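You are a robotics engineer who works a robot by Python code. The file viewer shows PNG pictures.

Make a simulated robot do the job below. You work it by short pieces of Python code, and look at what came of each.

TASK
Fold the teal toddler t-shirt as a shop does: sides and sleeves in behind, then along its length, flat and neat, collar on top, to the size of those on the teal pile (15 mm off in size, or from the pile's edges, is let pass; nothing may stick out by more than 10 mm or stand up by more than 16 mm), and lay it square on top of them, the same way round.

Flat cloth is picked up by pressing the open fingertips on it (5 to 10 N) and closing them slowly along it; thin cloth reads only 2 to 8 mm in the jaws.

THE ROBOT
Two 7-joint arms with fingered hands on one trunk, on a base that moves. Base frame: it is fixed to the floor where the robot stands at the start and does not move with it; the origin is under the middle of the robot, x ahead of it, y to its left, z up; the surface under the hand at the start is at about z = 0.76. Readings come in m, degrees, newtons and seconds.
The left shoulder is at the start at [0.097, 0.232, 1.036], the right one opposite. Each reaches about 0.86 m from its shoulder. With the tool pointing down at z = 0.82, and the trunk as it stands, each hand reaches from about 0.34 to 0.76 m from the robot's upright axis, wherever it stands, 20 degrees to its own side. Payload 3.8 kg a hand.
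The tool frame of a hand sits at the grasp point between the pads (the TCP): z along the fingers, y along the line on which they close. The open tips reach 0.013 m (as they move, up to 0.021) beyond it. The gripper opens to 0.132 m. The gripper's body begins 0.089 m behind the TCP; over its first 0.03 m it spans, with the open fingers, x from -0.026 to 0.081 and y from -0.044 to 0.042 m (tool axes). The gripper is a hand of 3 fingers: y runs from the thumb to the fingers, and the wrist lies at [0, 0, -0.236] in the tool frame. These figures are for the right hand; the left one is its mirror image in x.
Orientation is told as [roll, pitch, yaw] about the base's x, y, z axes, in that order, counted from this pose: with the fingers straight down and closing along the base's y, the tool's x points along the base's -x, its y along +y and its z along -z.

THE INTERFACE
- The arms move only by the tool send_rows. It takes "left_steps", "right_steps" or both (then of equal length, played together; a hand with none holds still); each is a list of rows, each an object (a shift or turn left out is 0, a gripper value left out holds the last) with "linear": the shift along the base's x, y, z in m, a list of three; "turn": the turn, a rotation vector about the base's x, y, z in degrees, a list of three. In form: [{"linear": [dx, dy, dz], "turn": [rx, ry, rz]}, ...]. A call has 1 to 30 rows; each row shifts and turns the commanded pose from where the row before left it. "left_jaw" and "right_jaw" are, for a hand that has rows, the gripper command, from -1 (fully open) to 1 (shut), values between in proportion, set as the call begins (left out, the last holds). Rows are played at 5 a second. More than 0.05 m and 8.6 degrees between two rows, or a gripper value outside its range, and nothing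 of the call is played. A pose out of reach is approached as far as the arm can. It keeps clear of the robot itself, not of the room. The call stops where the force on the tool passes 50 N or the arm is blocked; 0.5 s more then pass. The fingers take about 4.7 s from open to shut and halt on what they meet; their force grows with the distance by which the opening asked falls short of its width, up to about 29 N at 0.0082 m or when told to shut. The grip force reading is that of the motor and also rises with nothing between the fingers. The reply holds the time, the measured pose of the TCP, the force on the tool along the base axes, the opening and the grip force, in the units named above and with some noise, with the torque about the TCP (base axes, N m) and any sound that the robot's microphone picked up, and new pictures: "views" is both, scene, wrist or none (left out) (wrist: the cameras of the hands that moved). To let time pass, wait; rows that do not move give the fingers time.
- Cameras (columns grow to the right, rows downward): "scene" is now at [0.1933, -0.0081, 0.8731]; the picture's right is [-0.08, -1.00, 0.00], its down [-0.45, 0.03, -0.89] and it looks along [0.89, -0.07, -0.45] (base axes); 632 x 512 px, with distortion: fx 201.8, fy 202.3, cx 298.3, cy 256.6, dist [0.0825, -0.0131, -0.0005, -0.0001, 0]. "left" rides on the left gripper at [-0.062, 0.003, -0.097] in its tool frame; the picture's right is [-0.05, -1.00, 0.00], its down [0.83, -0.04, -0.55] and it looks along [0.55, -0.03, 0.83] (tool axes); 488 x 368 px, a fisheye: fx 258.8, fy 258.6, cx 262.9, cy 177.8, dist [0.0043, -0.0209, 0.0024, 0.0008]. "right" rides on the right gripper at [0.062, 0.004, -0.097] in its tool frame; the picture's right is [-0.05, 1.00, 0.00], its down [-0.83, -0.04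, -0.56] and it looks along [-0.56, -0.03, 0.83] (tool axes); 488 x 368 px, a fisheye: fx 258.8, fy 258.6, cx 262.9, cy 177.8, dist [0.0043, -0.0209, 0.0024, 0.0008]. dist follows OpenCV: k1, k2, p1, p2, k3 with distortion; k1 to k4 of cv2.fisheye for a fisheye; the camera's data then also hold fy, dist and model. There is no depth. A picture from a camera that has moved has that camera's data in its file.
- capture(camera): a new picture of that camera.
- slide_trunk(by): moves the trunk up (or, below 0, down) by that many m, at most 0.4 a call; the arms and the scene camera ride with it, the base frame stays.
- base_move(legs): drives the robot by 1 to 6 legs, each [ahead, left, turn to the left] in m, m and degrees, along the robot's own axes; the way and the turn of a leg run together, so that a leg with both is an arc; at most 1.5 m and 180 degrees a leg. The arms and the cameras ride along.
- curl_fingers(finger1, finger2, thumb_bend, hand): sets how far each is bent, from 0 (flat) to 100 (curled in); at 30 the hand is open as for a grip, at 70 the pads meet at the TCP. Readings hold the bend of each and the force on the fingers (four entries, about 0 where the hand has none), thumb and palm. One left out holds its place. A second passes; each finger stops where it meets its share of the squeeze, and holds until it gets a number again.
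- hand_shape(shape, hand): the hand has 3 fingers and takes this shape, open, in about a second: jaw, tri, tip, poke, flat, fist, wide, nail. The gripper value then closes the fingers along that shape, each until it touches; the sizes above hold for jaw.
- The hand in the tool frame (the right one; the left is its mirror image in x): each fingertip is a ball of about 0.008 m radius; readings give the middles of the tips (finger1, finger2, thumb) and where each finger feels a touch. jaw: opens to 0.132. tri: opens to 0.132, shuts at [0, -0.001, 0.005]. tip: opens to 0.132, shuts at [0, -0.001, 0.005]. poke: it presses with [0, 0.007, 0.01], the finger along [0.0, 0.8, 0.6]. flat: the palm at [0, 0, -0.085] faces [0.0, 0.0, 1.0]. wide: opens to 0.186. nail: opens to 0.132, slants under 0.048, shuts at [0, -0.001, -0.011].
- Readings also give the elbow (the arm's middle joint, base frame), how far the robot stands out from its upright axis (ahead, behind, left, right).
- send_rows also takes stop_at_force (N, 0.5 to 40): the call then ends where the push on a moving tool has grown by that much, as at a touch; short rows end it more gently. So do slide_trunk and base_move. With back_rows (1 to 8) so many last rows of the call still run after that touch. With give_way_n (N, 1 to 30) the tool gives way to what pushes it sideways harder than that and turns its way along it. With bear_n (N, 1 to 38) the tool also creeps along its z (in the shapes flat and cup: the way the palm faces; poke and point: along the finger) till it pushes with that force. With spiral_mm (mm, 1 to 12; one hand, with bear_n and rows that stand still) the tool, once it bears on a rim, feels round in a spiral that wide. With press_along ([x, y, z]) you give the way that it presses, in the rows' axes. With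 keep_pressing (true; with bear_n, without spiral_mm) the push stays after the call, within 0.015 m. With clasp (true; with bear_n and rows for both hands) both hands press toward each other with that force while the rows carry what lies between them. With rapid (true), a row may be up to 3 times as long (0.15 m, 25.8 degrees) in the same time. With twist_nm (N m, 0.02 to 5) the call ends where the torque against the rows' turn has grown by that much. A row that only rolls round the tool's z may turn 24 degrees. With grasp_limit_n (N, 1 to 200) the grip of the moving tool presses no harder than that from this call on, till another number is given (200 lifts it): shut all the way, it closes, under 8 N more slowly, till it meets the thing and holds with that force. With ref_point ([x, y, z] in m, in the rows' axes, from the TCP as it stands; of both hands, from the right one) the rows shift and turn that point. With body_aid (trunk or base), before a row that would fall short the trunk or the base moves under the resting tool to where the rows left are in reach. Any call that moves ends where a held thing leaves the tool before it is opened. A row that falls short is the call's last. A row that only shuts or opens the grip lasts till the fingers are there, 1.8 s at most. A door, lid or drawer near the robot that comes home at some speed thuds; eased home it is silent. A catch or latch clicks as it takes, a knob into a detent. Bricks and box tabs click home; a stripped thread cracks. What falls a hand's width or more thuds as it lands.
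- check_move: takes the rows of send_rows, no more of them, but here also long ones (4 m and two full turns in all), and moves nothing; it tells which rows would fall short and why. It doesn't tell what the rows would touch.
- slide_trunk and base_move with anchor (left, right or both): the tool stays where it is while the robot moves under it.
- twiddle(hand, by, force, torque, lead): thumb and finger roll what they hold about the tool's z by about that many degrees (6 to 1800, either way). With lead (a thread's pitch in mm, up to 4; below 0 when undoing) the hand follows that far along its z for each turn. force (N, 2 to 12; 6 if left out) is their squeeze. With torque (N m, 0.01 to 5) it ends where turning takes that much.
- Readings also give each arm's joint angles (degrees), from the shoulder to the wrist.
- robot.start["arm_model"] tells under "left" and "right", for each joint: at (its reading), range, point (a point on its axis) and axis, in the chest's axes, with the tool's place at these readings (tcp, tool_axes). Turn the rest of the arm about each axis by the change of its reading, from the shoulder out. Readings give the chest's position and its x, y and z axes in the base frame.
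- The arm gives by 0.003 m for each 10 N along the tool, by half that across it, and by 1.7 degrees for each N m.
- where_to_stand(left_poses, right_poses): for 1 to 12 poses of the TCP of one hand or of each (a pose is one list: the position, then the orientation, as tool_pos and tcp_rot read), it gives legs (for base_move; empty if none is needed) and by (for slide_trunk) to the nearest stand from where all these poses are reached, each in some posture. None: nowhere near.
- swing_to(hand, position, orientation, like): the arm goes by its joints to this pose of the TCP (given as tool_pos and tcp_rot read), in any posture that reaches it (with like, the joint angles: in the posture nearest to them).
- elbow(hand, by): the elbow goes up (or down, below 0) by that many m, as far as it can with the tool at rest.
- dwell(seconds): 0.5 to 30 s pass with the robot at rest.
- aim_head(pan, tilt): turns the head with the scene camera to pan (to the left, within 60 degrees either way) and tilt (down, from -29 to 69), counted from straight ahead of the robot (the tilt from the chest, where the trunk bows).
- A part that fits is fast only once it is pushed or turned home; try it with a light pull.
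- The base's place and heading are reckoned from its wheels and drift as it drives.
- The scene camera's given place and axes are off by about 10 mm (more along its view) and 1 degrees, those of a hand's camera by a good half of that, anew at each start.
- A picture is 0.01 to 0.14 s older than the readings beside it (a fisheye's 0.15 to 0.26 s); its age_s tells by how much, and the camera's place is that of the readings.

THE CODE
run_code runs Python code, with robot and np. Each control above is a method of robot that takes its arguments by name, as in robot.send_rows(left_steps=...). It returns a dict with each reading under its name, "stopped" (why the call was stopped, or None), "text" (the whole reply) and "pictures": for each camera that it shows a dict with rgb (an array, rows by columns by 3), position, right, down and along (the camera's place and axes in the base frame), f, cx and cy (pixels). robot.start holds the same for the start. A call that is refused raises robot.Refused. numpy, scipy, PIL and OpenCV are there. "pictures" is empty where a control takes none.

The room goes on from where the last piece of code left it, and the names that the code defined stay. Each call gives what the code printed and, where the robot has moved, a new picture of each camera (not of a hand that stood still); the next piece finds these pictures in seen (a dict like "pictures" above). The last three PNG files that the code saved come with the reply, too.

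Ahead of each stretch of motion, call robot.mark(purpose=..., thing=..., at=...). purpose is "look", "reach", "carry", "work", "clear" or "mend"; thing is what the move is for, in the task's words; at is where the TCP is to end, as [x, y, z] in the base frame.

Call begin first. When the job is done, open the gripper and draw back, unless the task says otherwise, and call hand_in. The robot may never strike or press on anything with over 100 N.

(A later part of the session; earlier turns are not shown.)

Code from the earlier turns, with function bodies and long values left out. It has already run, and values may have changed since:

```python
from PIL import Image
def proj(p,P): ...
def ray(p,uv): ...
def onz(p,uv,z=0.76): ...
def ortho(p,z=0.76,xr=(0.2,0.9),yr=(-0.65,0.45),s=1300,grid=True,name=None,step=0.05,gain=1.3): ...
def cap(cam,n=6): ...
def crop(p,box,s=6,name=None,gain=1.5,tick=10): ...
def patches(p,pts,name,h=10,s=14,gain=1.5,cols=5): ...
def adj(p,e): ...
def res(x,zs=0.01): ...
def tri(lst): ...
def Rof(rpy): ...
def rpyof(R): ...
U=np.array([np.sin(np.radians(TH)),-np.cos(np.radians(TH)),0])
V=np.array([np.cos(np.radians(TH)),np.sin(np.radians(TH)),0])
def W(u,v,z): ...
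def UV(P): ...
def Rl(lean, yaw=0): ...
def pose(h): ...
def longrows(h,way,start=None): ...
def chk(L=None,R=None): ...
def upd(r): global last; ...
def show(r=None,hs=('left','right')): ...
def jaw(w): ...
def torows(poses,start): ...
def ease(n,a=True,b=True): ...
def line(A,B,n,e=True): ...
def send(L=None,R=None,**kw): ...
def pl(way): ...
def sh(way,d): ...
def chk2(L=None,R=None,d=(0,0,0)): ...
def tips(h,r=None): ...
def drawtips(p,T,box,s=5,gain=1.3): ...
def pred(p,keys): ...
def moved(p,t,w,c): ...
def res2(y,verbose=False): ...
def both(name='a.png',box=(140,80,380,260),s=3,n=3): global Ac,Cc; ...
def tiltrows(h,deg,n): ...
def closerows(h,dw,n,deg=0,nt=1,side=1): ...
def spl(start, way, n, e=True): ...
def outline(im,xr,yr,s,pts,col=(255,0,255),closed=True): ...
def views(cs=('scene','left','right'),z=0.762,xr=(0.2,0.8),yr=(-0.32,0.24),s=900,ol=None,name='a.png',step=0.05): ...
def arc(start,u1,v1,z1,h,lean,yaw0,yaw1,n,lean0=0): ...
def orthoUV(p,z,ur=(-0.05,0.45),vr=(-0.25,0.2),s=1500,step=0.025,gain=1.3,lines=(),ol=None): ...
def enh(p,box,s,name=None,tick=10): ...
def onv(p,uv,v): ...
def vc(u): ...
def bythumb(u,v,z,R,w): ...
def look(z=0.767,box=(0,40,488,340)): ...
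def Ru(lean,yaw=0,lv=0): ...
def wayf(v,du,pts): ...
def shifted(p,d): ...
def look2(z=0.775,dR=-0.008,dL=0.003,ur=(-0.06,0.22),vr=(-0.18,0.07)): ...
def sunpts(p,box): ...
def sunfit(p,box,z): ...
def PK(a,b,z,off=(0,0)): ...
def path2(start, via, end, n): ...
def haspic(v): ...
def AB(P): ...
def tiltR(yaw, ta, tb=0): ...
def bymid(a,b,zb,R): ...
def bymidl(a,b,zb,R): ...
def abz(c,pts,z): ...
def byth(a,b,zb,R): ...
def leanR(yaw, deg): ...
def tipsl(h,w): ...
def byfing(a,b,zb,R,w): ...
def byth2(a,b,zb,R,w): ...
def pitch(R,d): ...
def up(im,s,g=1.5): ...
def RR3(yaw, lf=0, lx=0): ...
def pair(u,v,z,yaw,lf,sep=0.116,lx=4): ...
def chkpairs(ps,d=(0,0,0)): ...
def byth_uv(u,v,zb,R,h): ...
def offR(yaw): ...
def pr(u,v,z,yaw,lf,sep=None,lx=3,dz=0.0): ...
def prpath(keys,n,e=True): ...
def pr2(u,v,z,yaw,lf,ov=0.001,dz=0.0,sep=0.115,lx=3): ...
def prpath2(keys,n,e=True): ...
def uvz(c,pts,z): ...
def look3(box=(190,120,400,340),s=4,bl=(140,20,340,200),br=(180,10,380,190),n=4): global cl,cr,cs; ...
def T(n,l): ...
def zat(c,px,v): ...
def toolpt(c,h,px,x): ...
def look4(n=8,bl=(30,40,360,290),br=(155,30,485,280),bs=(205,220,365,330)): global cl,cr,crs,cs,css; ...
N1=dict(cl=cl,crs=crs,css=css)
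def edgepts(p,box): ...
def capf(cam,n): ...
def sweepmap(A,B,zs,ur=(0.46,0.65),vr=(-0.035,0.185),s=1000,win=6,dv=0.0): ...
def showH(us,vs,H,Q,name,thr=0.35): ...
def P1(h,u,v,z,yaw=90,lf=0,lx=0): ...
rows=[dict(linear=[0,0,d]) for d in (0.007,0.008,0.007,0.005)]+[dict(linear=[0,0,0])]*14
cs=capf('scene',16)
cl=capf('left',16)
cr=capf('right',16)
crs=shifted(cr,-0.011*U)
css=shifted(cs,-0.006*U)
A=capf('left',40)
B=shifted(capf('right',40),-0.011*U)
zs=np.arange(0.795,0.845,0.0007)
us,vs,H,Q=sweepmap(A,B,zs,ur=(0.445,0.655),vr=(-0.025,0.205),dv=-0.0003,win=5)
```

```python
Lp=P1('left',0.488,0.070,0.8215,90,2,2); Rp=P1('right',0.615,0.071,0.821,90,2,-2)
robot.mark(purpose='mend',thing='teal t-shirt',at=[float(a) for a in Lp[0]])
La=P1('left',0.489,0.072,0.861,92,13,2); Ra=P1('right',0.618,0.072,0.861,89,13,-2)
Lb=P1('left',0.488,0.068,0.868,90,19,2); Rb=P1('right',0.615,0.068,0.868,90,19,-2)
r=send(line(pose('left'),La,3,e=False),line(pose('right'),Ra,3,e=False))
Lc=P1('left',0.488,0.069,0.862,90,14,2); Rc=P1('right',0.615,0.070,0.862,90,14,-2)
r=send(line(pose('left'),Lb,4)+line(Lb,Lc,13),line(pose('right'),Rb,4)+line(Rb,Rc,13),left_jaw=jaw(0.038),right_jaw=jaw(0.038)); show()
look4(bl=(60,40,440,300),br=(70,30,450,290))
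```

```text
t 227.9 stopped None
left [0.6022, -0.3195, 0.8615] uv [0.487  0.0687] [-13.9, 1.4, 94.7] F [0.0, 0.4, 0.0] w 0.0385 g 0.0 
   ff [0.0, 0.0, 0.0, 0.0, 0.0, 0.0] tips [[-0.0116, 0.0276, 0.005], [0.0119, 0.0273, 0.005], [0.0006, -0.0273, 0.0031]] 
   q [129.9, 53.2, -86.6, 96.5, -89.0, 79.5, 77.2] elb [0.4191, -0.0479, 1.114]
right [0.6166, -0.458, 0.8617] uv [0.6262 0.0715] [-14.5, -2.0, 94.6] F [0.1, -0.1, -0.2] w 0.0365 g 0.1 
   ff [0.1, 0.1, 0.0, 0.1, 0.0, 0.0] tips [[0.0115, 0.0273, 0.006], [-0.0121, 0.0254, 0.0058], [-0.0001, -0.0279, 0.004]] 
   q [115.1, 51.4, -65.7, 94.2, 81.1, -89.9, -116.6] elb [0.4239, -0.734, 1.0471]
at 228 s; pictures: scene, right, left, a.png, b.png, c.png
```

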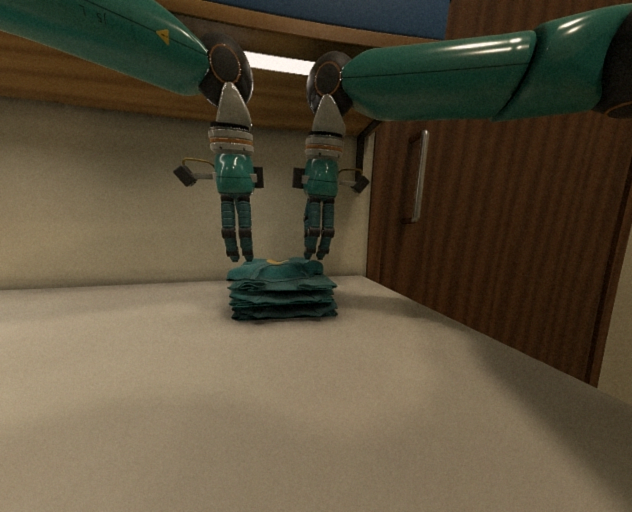

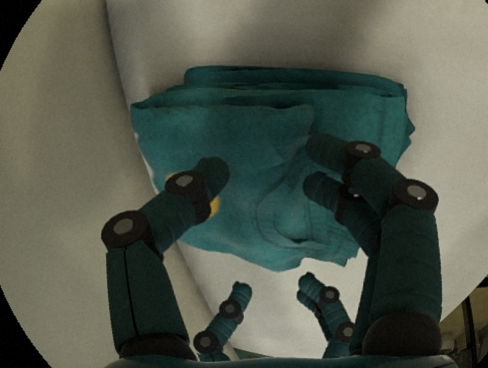

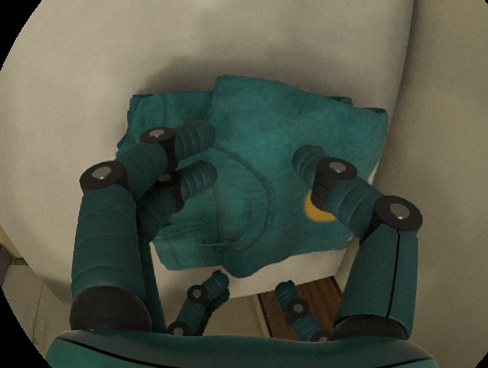

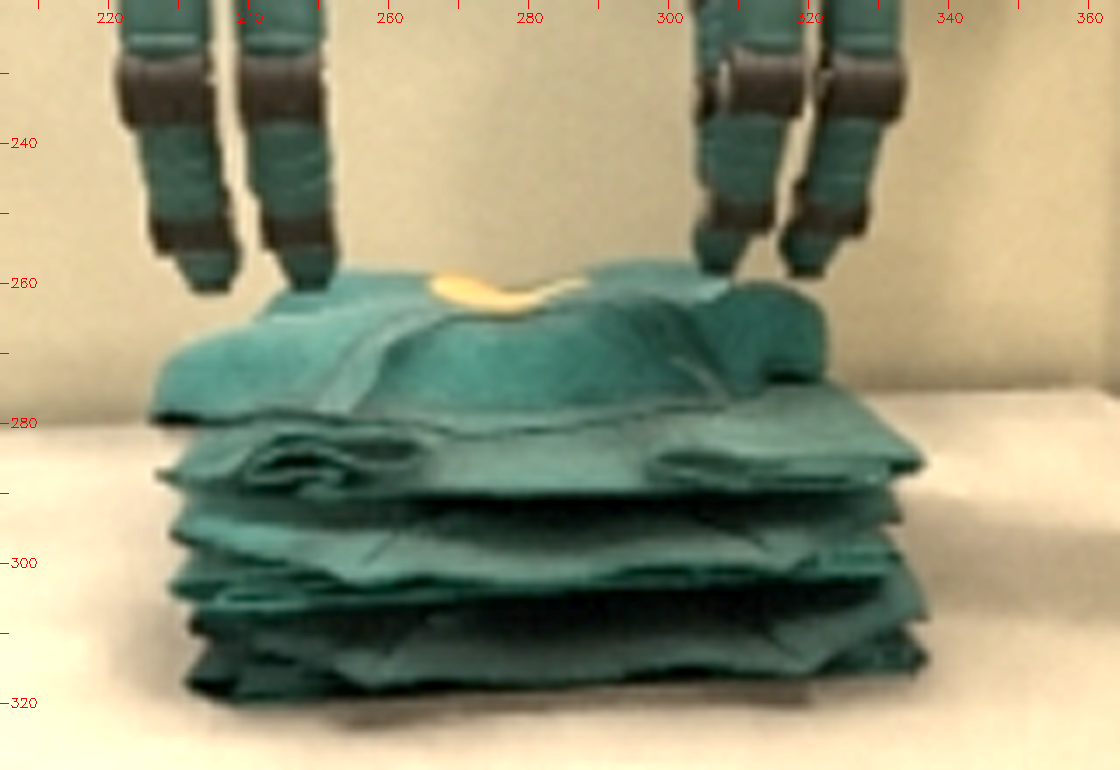

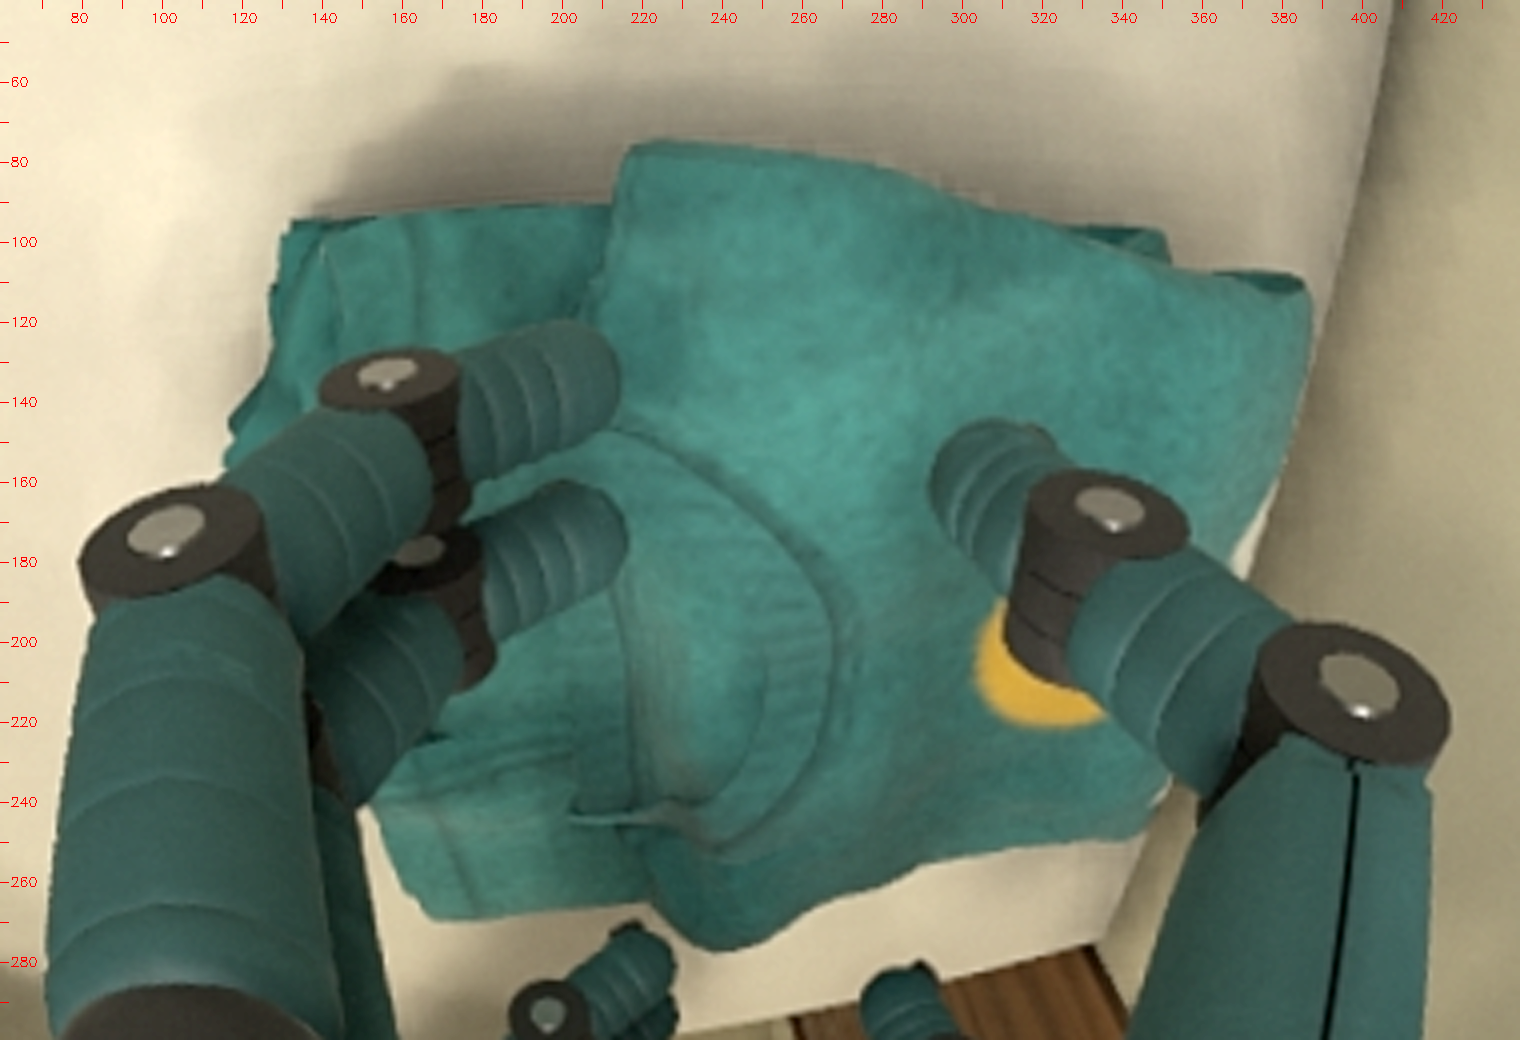

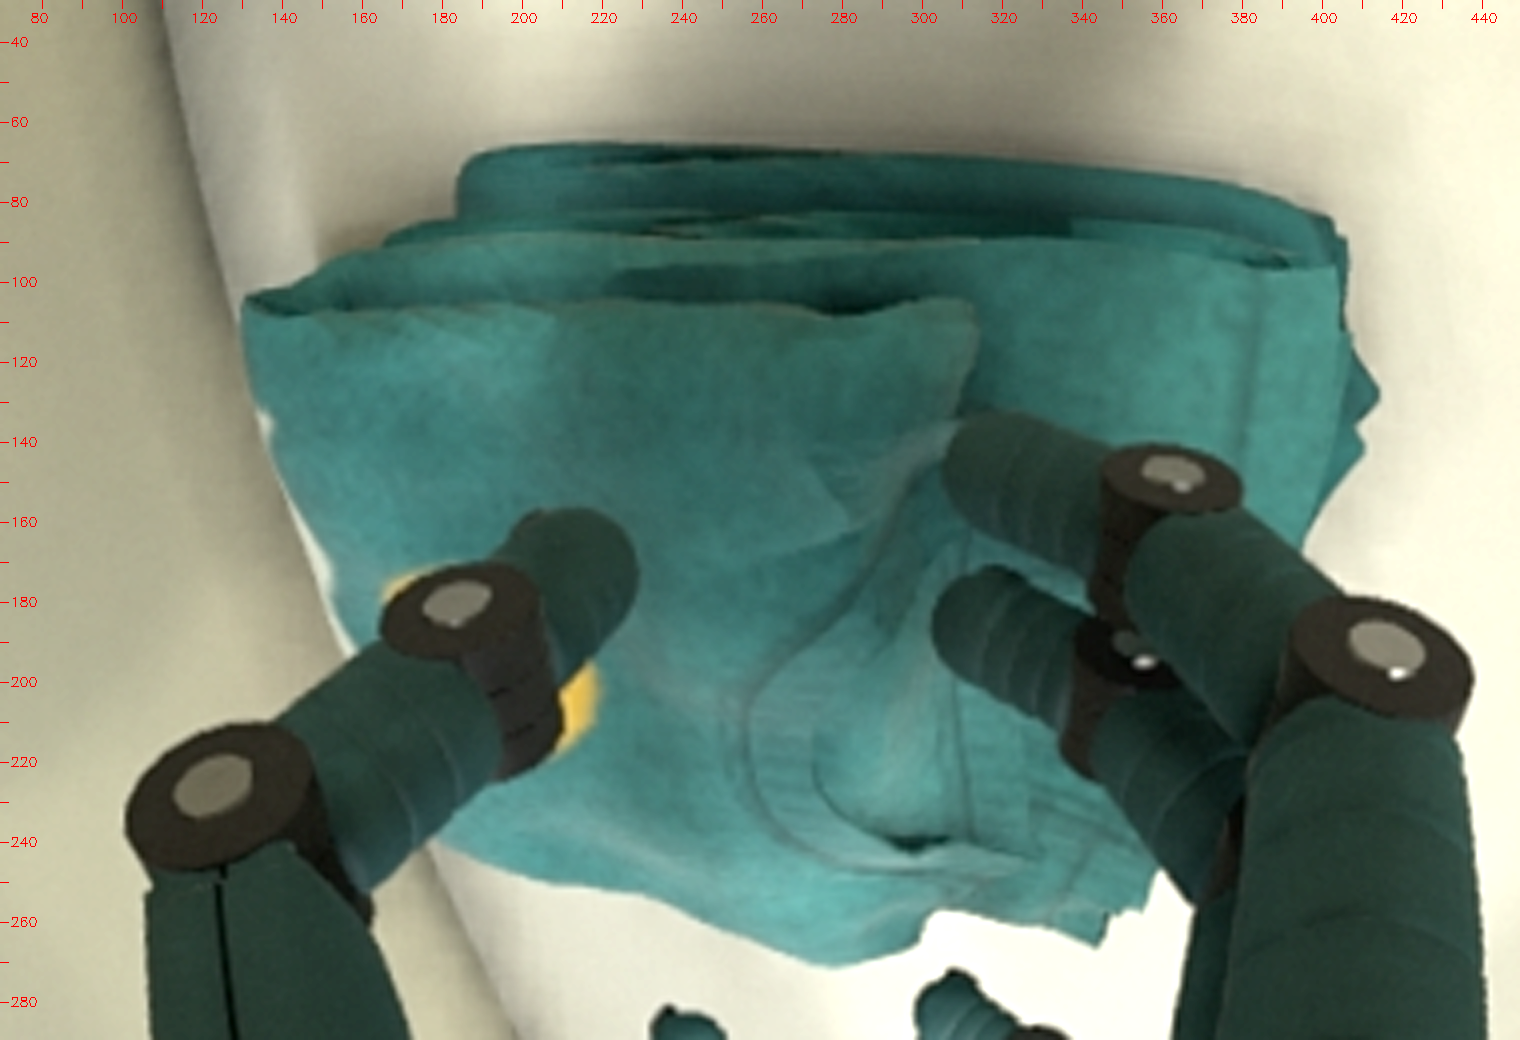

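```python
Lm=P1('left',0.488,0.069,0.842,90,7,2); Rm=P1('right',0.615,0.070,0.842,90,7,-2)
r=send(spl(pose('left'),[Lm,Lp],7),spl(pose('right'),[Rm,Rp],7)); show()
look4(bl=(90,50,390,300),br=(140,70,440,320))
```

```text
t 229.7 stopped None
left [0.6037, -0.321, 0.822] uv [0.4886 0.0701] [-2.0, 2.2, 95.0] F [0.3, 0.1, 1.4] w 0.0382 g 0.1 
   ff [0.1, 0.0, 0.0, 0.1, 0.0, 0.0] tips [[-0.0116, 0.0276, 0.005], [0.0119, 0.0273, 0.005], [0.0006, -0.0273, 0.0031]] 
   q [124.6, 48.9, -85.6, 84.5, -80.6, 81.3, 67.3] elb [0.4299, -0.0641, 1.0831]
right [0.6163, -0.4578, 0.8216] uv [0.626  0.0712] [-1.9, -1.9, 94.7] F [0.0, -0.1, 1.0] w 0.0365 g 0.0 
   ff [0.0, 0.0, 0.1, 0.0, 0.1, 0.0] tips [[0.0115, 0.0273, 0.006], [-0.0121, 0.0254, 0.0058], [-0.0001, -0.0279, 0.004]] 
   q [113.8, 45.7, -67.7, 80.3, 88.5, -92.7, -125.2] elb [0.433, -0.7059, 1.0298]
at 230 s; pictures: scene, right, left, a.png, b.png, c.png
```

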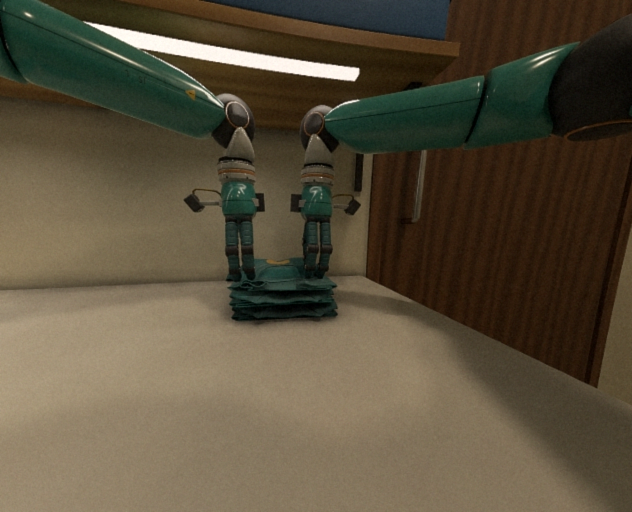

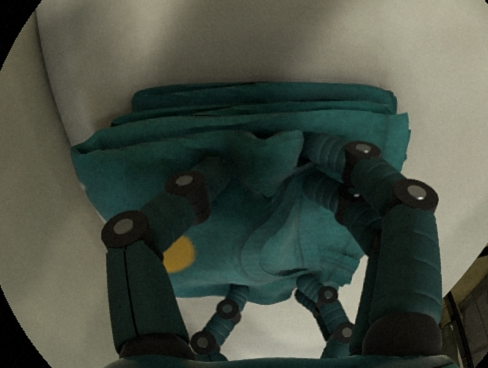

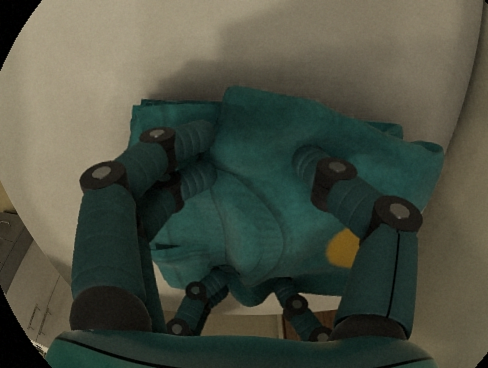

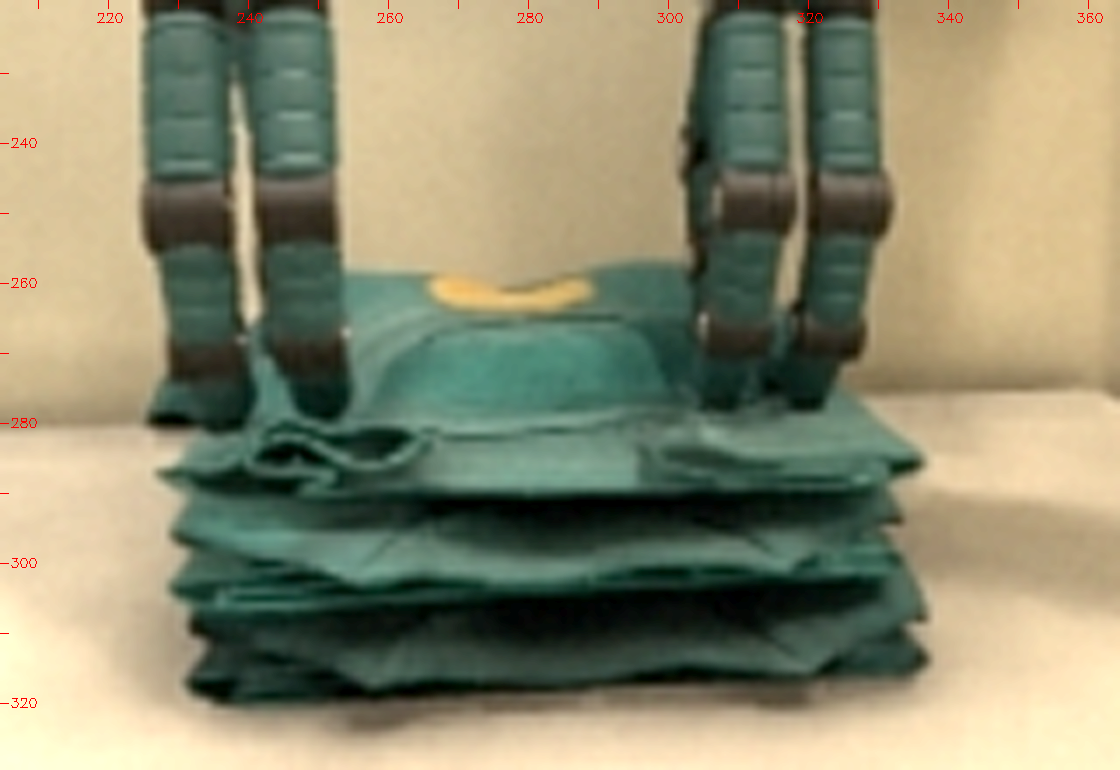

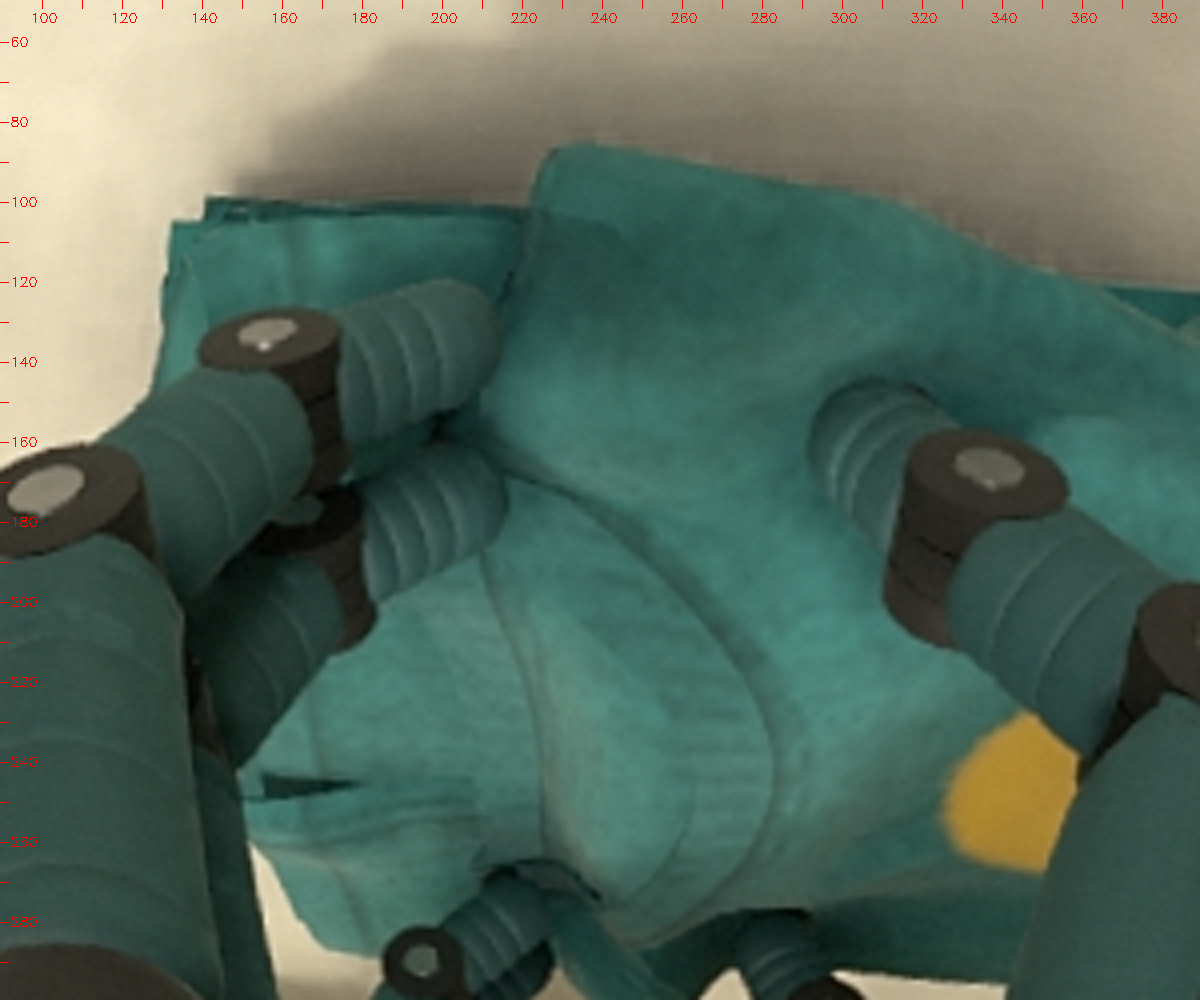

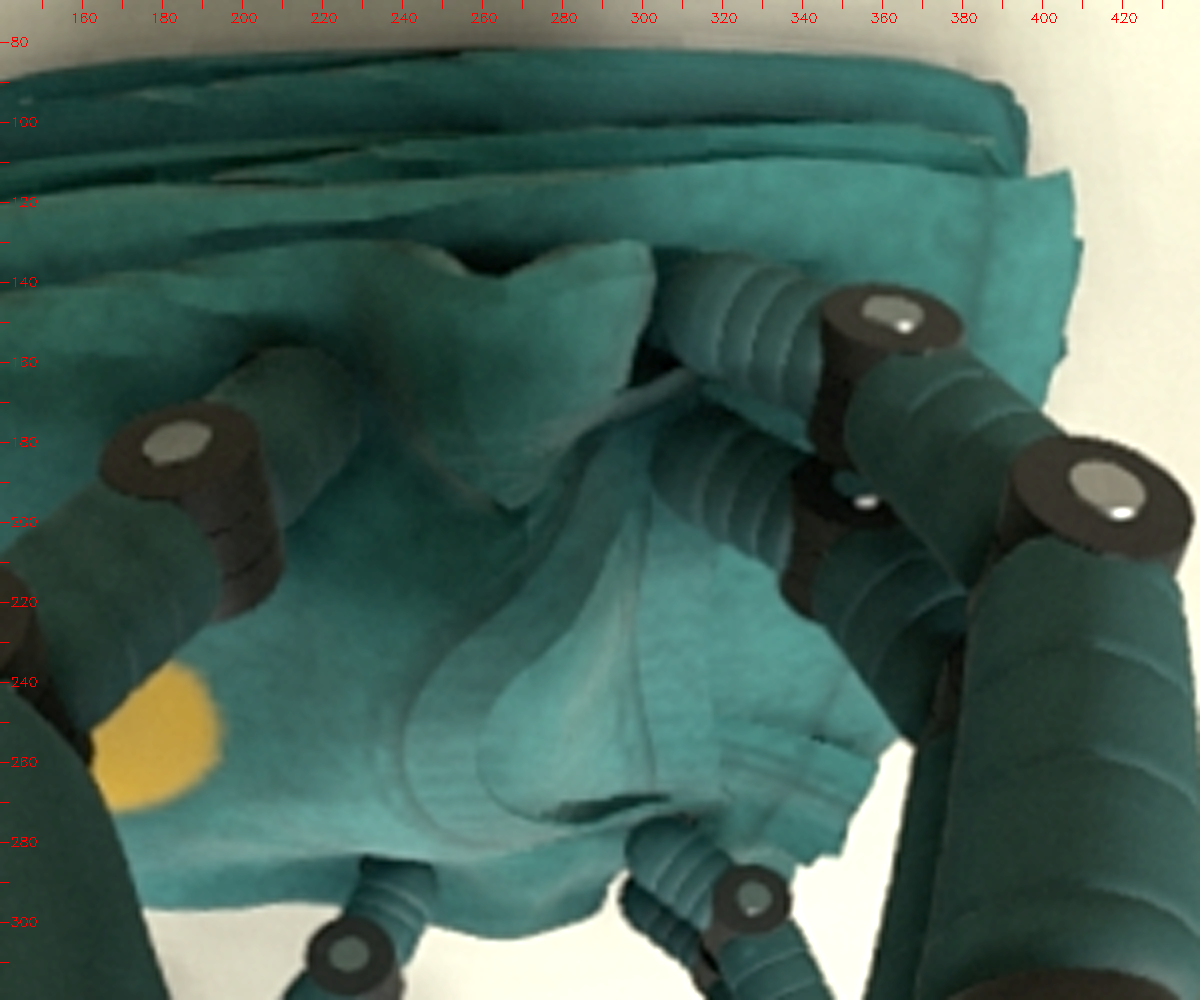

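```python
d=[float(a) for a in -V*0.001]
rows=[dict(linear=d)]*6+[dict(linear=[0,0,0])]*4
r=upd(robot.send_rows(left_steps=rows,right_steps=rows,left_jaw=1,right_jaw=1,grasp_limit_n=12)); show()
look4(bl=(90,50,390,300),br=(140,70,440,320))
```

```text
t 232.2 stopped None
left [0.598, -0.3217, 0.8219] uv [0.4888 0.0643] [-2.1, 2.2, 95.0] F [0.5, 0.1, 2.4] w 0.0 g 12.4 
   ff [0.0, 0.0, 0.1, 0.0, 0.0, 0.0] tips [[-0.0118, 0.0065, 0.0062], [0.0123, 0.0088, 0.0058], [0.0003, -0.0118, 0.0052]] 
   q [124.6, 49.4, -85.6, 86.2, -80.8, 81.1, 68.5] elb [0.43, -0.061, 1.084]
right [0.6114, -0.4587, 0.8209] uv [0.6264 0.0662] [-2.0, -1.9, 94.7] F [0.1, 0.6, 1.8] w 0.0 g 11.7 
   ff [0.0, 0.0, 0.0, 0.0, 0.0, 0.1] tips [[0.0126, 0.0063, 0.0059], [-0.0119, 0.0053, 0.0056], [-0.0002, -0.0158, 0.005]] 
   q [113.4, 46.4, -67.5, 82.0, 88.4, -92.7, -124.2] elb [0.432, -0.7099, 1.0289]
at 232 s; pictures: scene, right, left, a.png, b.png, c.png
```

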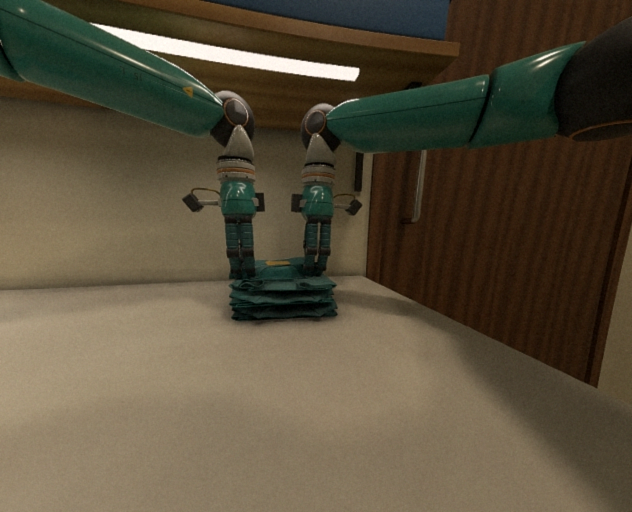

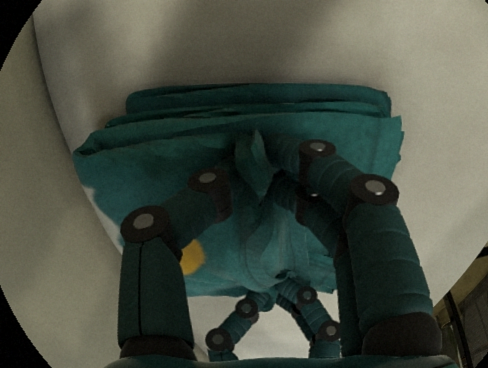

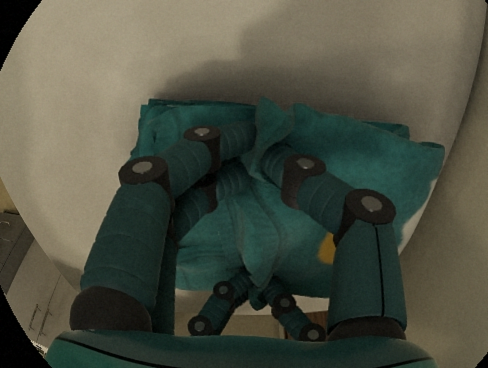

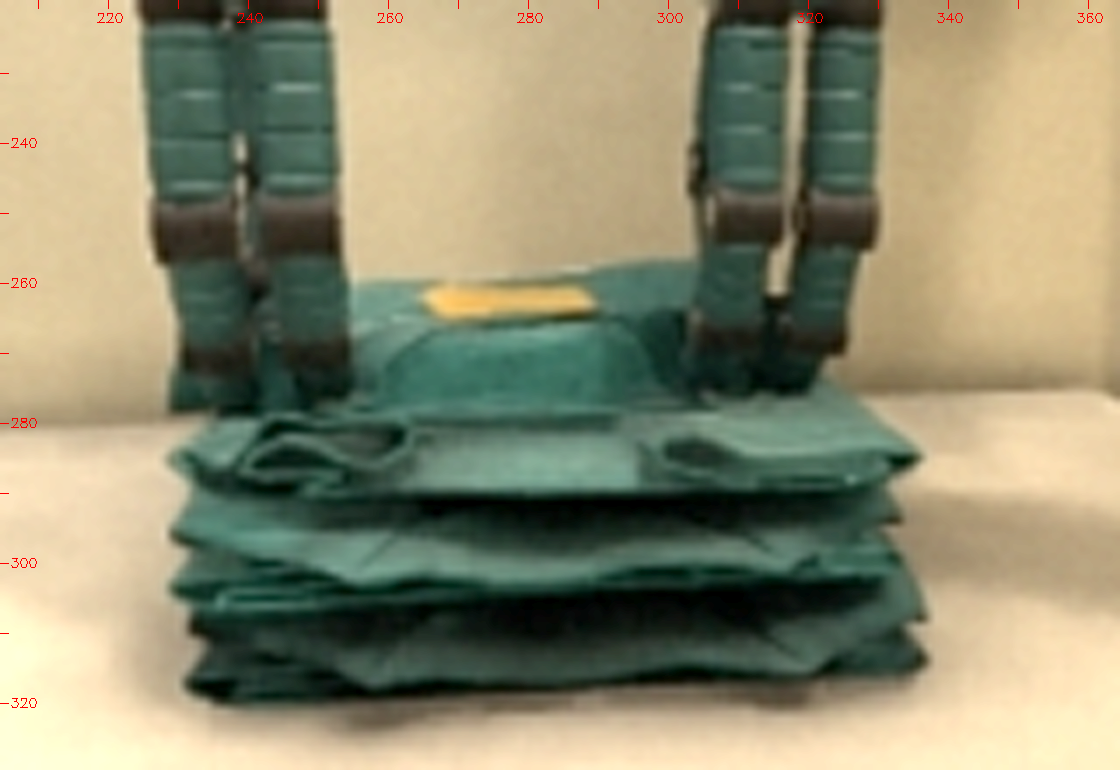

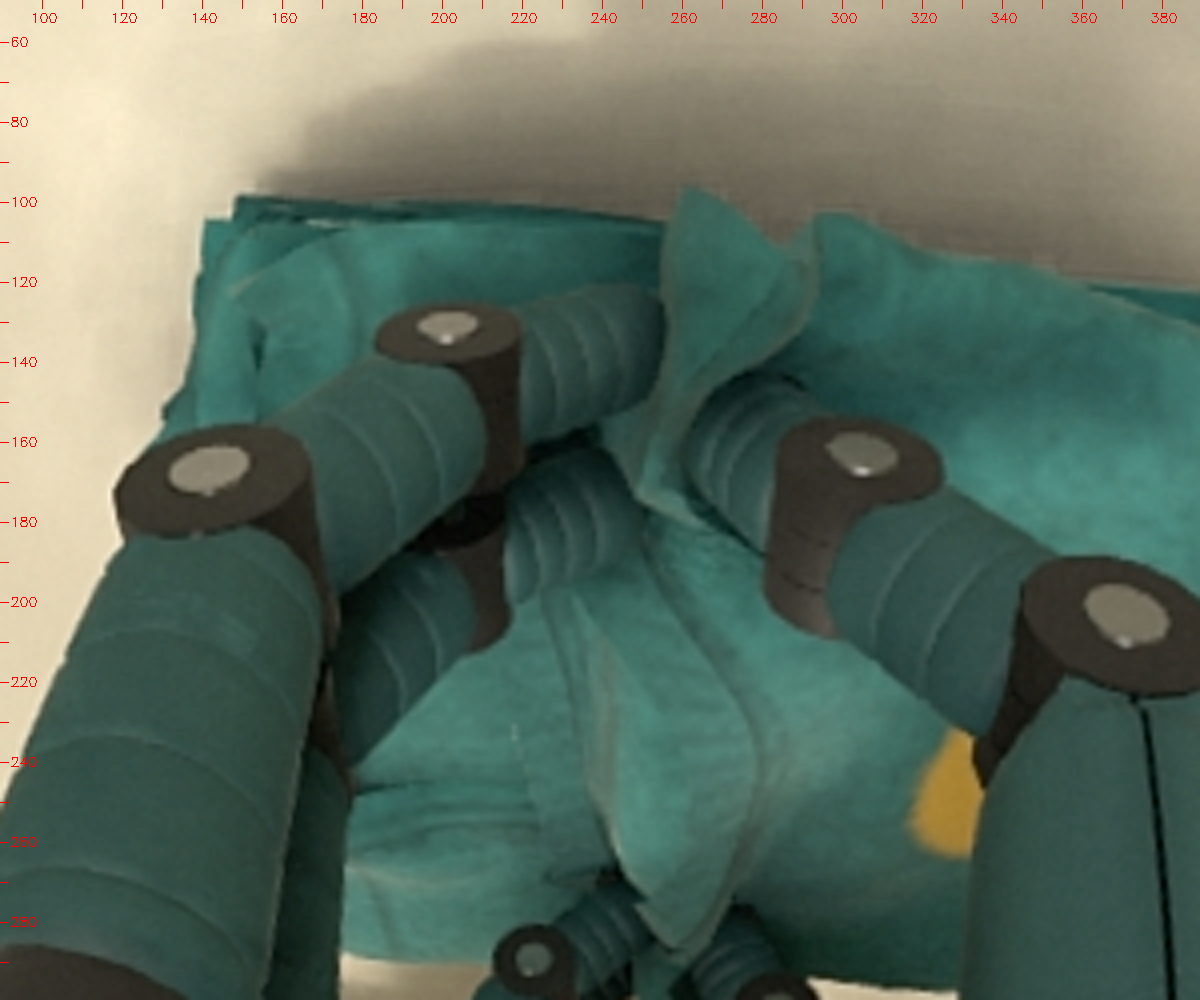

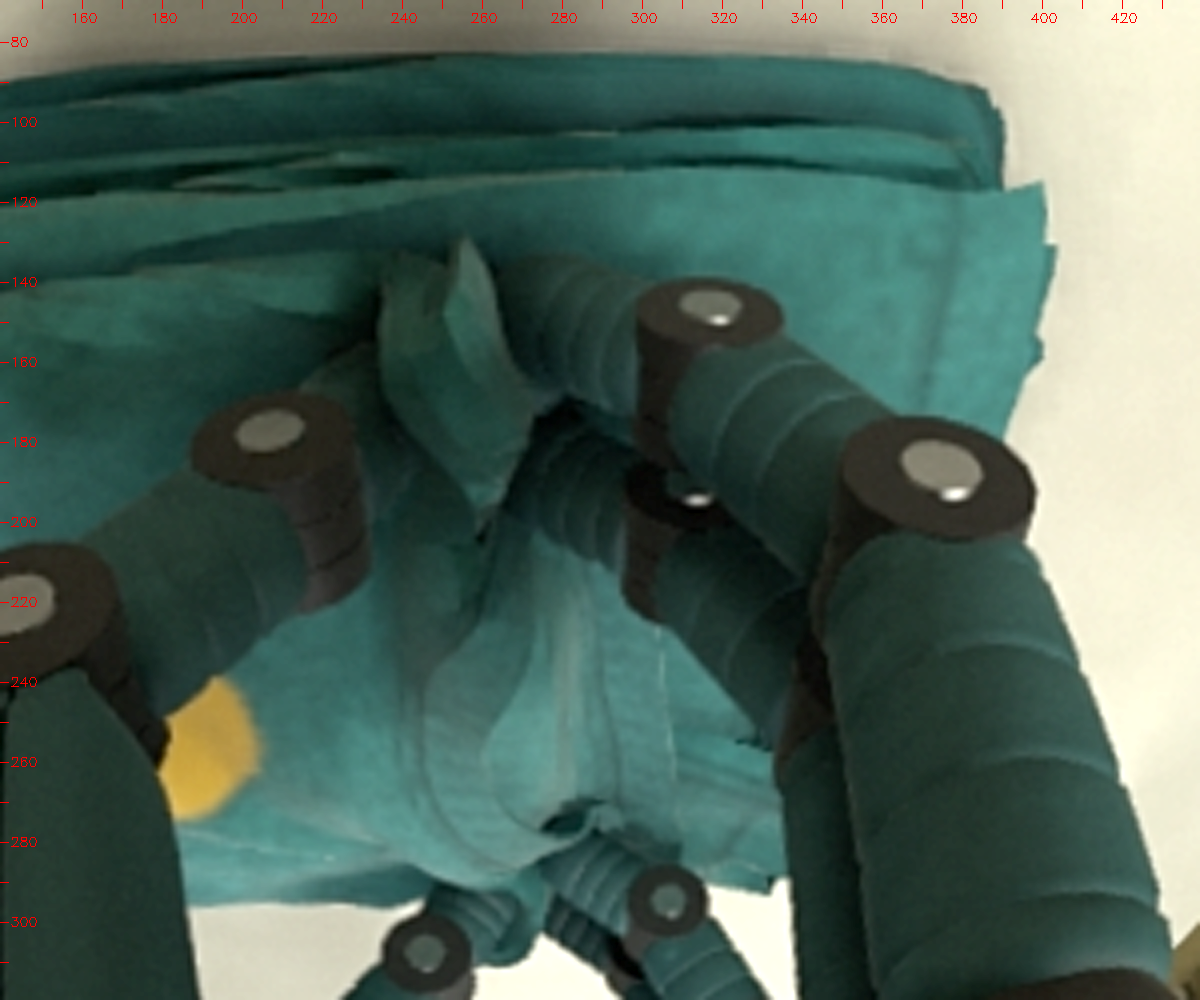

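```python
robot.mark(purpose='mend',thing='teal t-shirt',at=[float(a) for a in W(0.498,0.015,0.826)])
La=P1('left',0.490,0.060,0.837,90,3,2); Ra=P1('right',0.617,0.061,0.836,90,3,-2)
Lb=P1('left',0.493,0.043,0.843,90,4,2); Rb=P1('right',0.621,0.044,0.842,90,4,-2)
r=send(spl(pose('left'),[La,Lb],6),spl(pose('right'),[Ra,Rb],6)); show()
look4(bl=(90,50,440,300),br=(90,50,440,300))
```

```text
t 234.0 stopped None
left [0.5762, -0.3277, 0.8429] uv [0.493  0.0421] [-4.0, 2.2, 94.5] F [0.7, -0.1, -0.1] w 0.0 g 11.8 
   ff [0.0, 0.1, 0.1, 0.0, 0.0, 0.0] tips [[-0.0118, 0.0065, 0.0062], [0.0123, 0.0088, 0.0058], [0.0003, -0.0118, 0.0052]] 
   q [128.0, 51.6, -86.2, 93.1, -80.5, 80.9, 73.5] elb [0.4237, -0.0539, 1.1021]
right [0.59, -0.4662, 0.8421] uv [0.6321 0.0443] [-3.7, -1.7, 94.8] F [0.2, 0.7, 0.0] w 0.0 g 12.3 
   ff [0.1, 0.1, 0.0, 0.1, 0.1, 0.0] tips [[0.0126, 0.0063, 0.0059], [-0.0119, 0.0053, 0.0056], [-0.0002, -0.0158, 0.005]] 
   q [113.9, 50.3, -65.9, 90.3, 89.0, -94.1, -119.6] elb [0.4261, -0.7301, 1.039]
at 234 s; pictures: scene, right, left, a.png, b.png, c.png
```

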